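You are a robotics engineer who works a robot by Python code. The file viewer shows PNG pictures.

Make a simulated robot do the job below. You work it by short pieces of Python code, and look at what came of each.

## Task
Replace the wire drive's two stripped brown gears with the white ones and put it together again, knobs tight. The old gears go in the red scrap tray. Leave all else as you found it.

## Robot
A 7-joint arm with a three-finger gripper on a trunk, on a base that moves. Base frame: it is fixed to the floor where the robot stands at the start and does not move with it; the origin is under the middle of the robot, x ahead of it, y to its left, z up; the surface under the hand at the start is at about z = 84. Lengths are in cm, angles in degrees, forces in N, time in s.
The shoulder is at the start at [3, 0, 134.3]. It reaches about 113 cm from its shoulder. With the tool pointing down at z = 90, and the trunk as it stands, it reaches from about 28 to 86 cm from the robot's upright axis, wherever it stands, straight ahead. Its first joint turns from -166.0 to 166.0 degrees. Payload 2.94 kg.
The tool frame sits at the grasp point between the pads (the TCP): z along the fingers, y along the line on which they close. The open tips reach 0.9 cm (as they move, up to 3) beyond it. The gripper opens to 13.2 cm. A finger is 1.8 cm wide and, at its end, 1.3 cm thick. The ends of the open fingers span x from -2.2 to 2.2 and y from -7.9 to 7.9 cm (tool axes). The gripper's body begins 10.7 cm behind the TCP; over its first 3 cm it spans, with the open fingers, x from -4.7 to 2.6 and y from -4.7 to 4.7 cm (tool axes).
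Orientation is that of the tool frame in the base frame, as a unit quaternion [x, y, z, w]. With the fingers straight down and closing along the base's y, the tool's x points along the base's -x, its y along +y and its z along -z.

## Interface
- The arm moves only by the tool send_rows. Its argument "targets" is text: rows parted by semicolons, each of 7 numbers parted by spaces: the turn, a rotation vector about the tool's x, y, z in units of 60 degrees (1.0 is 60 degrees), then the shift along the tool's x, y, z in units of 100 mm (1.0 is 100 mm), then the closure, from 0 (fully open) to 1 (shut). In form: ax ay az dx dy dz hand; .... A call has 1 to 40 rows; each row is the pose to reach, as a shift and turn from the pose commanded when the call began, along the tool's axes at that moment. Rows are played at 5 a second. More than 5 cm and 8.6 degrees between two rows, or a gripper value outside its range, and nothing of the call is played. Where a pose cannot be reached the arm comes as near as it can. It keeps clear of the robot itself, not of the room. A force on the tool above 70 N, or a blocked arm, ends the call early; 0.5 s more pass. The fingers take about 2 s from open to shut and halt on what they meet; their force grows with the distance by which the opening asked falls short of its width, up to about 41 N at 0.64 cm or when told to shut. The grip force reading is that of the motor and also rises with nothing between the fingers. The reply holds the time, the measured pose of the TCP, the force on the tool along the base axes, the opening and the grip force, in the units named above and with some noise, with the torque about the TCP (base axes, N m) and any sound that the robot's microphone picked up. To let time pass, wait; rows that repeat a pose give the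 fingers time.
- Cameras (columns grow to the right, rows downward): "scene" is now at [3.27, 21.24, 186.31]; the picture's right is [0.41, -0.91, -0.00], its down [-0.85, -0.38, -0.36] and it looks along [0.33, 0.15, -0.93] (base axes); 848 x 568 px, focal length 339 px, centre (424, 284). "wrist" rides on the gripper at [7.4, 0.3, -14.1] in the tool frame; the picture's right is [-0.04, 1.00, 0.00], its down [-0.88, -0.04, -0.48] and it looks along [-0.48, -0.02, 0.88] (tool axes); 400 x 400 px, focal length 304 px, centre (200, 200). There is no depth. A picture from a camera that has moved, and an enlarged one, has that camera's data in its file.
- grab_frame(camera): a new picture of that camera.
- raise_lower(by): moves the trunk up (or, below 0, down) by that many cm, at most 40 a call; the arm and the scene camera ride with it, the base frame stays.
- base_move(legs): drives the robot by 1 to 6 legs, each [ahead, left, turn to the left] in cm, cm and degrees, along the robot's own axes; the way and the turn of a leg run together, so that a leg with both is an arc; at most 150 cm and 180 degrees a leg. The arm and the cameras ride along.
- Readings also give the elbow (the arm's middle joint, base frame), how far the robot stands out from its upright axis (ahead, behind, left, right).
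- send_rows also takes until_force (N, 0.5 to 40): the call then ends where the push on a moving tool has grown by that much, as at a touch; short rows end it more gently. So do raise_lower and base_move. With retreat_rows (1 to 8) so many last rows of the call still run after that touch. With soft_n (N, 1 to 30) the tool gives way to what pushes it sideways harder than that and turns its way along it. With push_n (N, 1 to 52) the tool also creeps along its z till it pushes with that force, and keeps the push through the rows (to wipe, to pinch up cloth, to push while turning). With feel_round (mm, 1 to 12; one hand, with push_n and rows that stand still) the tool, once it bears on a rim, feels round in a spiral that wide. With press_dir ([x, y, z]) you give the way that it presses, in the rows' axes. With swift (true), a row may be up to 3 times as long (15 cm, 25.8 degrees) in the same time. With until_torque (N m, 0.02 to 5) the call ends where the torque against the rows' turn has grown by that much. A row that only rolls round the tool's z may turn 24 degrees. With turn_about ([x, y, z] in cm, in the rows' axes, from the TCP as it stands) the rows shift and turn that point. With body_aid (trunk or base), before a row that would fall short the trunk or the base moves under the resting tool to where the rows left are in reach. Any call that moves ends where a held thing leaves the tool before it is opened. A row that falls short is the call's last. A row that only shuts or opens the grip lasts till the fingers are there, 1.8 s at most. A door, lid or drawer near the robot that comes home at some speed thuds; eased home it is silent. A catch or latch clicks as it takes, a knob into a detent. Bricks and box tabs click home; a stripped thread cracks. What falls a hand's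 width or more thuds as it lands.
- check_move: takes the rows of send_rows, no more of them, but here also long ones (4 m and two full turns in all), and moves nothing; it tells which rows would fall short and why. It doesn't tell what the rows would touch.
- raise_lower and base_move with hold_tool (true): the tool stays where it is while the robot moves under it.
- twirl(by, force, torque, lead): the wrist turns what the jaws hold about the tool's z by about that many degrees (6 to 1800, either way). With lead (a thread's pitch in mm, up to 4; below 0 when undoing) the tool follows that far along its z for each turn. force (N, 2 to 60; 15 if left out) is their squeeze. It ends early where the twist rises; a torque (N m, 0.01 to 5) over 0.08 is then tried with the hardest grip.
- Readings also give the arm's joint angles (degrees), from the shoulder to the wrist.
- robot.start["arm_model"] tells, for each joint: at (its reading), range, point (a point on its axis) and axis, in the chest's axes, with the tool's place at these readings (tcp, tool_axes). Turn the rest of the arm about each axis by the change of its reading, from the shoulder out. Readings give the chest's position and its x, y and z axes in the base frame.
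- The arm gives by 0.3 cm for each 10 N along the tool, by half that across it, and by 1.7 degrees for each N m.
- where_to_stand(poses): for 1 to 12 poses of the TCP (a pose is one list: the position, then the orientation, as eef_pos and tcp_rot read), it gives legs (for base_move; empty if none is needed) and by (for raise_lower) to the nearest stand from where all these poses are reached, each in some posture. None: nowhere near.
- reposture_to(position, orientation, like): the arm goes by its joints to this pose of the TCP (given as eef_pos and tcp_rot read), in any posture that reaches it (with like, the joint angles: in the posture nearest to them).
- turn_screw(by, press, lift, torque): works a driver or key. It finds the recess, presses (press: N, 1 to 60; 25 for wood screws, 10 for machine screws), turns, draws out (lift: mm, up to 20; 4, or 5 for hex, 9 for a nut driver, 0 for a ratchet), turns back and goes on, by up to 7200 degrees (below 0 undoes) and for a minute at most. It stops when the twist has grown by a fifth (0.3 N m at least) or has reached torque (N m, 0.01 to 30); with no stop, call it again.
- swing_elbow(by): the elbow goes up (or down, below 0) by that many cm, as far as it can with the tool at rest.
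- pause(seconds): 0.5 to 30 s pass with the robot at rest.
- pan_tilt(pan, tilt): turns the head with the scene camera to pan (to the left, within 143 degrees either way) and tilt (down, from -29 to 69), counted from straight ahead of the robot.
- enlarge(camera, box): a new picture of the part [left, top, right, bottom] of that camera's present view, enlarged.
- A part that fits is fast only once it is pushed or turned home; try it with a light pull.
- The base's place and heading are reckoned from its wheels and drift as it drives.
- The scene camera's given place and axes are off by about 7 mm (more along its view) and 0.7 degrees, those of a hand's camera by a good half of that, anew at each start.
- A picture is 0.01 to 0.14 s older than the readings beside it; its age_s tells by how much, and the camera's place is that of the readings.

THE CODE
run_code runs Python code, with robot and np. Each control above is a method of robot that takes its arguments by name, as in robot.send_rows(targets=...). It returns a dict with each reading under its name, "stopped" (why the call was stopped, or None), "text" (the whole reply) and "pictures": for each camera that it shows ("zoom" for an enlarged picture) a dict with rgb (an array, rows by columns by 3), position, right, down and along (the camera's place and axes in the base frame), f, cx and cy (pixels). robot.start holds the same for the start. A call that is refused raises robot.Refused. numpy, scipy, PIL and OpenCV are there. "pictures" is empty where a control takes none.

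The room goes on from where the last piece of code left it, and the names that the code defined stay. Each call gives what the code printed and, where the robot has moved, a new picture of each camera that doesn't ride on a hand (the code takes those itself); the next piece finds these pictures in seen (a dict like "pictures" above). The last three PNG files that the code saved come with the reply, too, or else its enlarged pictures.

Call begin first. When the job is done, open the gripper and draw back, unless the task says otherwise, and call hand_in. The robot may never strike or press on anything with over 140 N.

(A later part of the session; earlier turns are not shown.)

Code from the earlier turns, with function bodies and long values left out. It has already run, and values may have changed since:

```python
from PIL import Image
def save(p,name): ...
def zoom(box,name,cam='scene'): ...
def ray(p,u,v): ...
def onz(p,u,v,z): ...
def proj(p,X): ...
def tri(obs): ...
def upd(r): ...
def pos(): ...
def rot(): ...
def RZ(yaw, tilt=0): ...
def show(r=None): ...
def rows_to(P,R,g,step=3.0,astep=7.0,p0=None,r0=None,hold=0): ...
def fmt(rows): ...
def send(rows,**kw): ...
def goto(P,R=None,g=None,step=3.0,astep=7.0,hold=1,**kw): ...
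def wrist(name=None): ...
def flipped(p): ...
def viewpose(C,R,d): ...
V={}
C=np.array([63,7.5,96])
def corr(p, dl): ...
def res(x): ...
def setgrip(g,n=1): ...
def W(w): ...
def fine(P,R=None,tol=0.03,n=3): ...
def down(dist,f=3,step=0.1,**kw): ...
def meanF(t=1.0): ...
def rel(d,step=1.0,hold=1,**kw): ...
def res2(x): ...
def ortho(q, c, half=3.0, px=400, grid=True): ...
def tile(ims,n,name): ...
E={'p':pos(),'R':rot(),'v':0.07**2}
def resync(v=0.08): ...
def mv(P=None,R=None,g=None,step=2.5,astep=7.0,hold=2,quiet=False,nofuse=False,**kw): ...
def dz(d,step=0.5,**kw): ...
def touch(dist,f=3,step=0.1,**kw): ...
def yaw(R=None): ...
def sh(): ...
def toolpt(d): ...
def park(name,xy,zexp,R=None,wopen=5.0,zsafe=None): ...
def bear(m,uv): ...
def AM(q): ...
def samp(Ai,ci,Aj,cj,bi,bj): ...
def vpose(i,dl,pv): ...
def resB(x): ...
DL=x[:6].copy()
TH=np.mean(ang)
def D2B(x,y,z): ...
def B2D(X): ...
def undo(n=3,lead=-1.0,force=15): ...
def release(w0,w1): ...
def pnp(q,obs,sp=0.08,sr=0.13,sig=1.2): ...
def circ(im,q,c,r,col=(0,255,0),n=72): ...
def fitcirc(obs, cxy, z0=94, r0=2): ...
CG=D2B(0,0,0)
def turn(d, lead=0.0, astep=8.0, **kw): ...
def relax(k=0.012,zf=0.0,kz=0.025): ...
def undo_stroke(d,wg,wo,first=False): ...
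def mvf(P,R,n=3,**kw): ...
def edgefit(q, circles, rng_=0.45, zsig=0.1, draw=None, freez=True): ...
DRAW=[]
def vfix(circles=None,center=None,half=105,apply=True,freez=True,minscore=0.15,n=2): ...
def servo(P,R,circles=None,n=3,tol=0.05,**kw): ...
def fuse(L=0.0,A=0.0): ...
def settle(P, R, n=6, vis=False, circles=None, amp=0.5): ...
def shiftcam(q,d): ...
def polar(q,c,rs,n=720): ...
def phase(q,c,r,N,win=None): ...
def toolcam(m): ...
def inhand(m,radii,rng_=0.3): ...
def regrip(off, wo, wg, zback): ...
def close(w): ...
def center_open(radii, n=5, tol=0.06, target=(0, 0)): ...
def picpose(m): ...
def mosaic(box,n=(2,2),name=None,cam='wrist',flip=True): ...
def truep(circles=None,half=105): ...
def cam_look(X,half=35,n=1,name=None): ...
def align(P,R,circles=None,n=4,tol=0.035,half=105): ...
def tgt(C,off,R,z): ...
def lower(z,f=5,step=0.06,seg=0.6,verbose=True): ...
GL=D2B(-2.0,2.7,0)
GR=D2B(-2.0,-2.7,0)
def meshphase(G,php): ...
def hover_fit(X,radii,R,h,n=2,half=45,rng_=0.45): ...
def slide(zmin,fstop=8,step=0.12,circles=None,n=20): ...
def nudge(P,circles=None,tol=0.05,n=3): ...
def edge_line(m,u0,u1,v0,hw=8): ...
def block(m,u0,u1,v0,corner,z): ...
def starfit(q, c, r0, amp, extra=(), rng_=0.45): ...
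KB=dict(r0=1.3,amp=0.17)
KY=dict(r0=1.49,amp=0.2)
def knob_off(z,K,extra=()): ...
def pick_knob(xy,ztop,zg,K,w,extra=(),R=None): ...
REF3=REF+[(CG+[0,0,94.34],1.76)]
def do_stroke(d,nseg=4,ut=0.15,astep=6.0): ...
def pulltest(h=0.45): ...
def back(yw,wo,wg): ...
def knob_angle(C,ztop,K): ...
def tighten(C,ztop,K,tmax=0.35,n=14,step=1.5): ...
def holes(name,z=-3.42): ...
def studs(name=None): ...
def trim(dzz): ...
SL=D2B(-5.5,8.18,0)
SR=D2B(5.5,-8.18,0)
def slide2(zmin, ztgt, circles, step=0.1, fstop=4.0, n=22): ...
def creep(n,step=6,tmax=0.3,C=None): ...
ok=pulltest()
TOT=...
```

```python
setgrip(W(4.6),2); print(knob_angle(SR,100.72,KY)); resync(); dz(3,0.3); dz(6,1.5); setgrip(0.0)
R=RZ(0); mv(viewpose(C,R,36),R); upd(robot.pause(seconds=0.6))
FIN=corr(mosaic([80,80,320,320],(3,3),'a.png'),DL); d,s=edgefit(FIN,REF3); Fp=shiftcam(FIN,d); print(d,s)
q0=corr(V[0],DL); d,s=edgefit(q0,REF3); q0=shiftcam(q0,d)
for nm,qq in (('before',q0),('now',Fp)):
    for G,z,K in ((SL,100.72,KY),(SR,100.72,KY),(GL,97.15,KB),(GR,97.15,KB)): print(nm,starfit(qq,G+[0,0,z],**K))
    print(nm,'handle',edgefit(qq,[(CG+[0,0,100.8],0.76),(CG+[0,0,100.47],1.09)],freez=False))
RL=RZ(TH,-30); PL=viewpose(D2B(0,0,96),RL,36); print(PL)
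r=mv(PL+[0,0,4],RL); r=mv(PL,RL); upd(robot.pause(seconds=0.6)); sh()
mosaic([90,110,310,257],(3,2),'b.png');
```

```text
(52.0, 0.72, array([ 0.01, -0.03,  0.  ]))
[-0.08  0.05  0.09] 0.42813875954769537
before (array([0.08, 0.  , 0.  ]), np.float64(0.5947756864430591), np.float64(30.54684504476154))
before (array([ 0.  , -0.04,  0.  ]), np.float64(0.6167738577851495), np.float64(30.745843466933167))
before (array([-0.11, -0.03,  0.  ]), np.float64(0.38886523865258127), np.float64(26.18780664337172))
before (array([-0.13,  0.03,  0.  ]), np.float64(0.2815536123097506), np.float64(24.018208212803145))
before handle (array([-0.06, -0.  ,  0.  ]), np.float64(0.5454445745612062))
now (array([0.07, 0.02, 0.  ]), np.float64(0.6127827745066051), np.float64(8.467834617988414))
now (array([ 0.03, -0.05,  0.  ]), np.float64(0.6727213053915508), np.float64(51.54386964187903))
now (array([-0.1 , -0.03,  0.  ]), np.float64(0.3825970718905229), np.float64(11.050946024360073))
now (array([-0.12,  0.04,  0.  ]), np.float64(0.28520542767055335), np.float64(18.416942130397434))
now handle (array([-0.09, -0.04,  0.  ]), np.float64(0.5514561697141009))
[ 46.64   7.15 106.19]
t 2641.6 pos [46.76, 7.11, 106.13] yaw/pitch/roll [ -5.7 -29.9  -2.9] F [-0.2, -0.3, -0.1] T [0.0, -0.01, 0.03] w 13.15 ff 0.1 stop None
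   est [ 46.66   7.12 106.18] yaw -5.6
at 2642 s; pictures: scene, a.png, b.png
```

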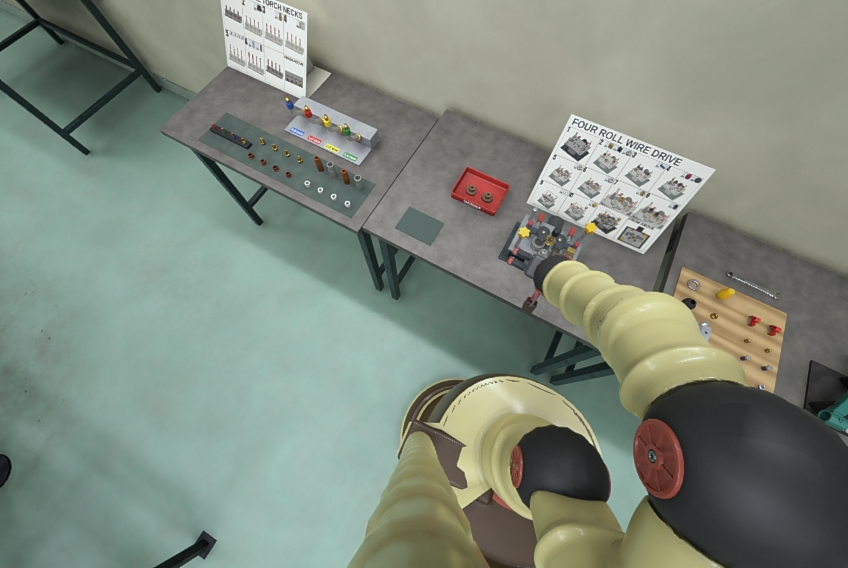

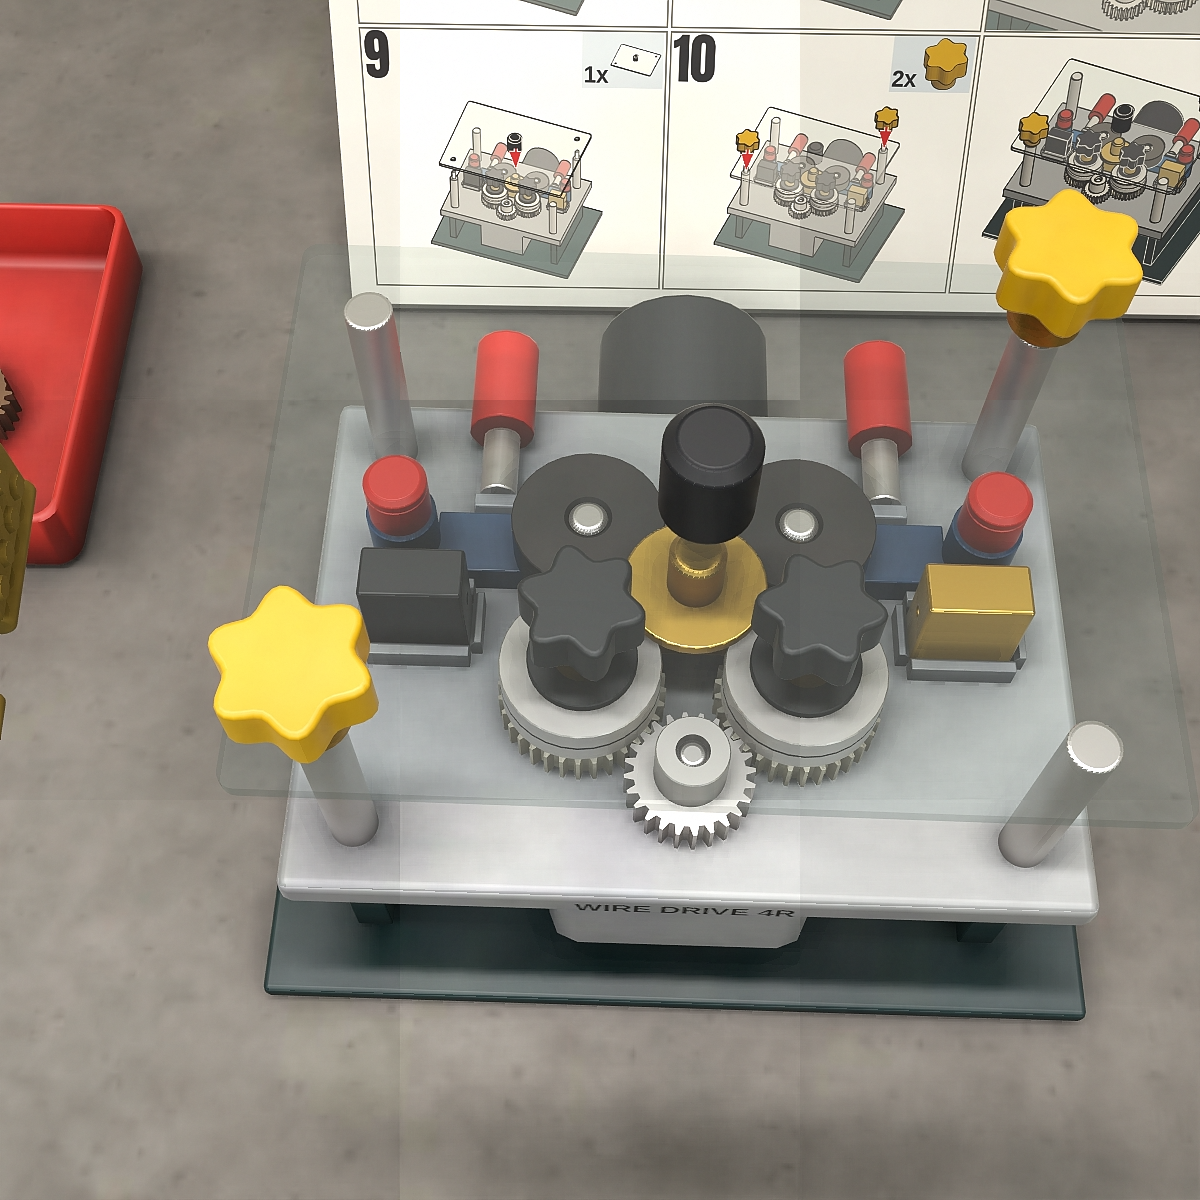

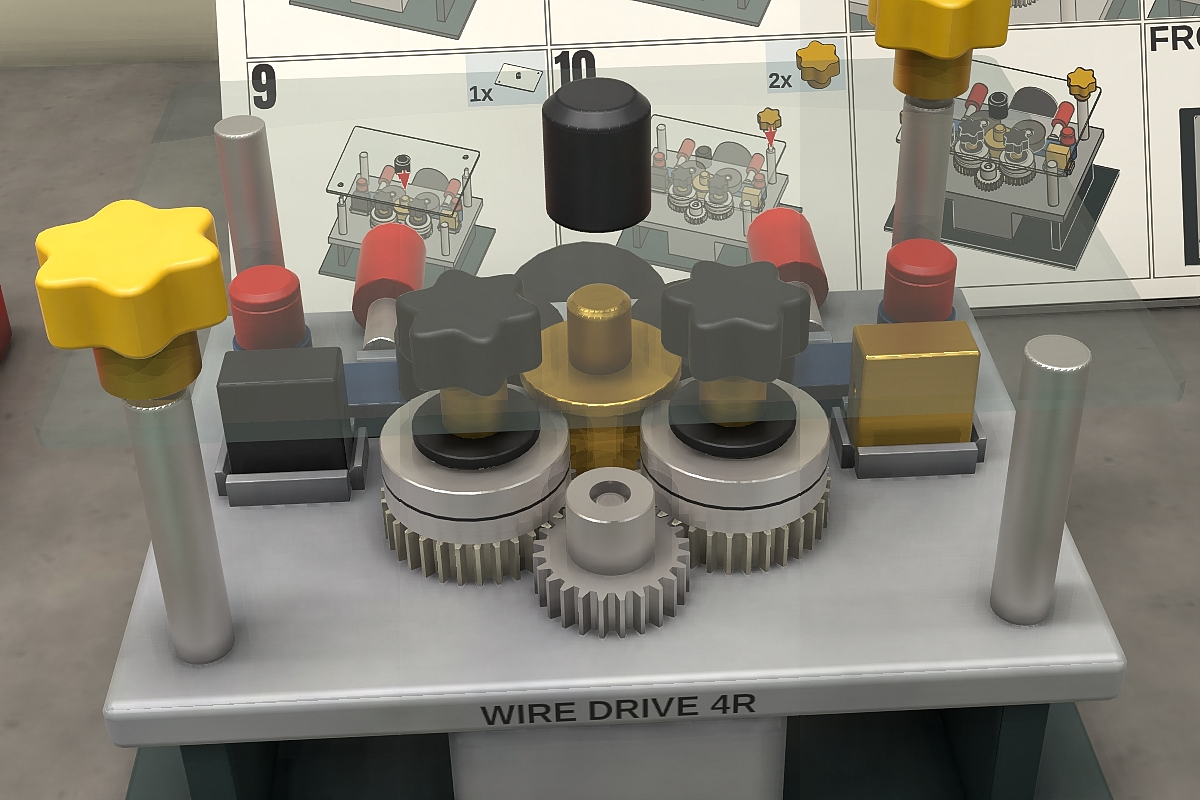

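```python
mv([50,4,116],RZ(0,-10)); mv([48,-12,118],RZ(0)); mv([44,-31,114],RZ(0)); sh()
zoom([385,150,625,310],'a.png');
```

```text
t 2648.5 pos [44.1, -30.92, 113.93] yaw/pitch/roll [ 0.   0.1 -0. ] F [0.0, 0.5, -0.8] T [0.01, 0.0, 0.0] w 13.15 ff 0.1 stop None
   est [ 44.04 -30.96 113.96] yaw 0.0
at 2649 s; pictures: scene, a.png
```

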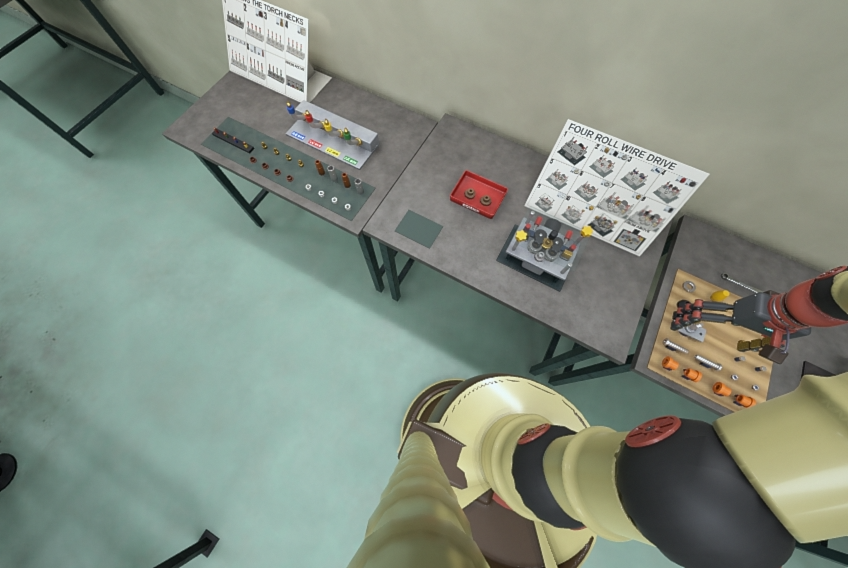

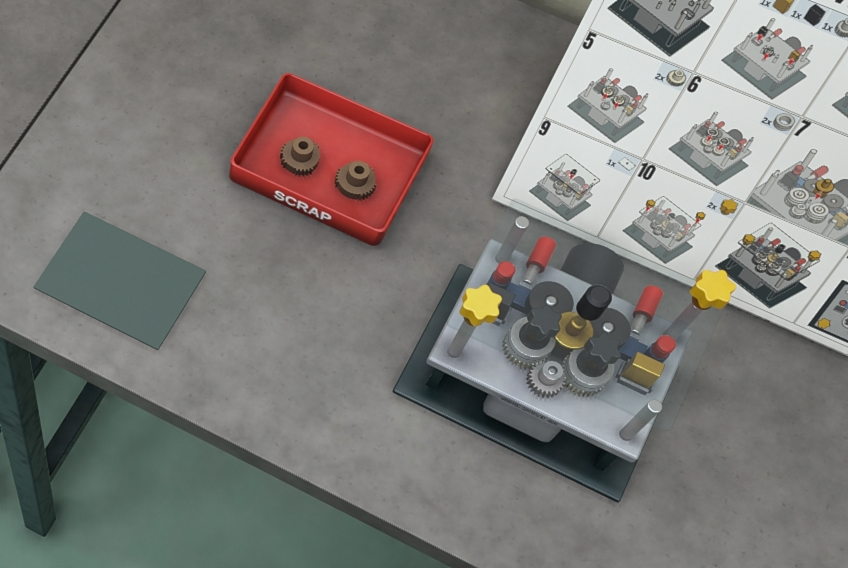

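Request:
hand_in()

```text
Handed in.
```

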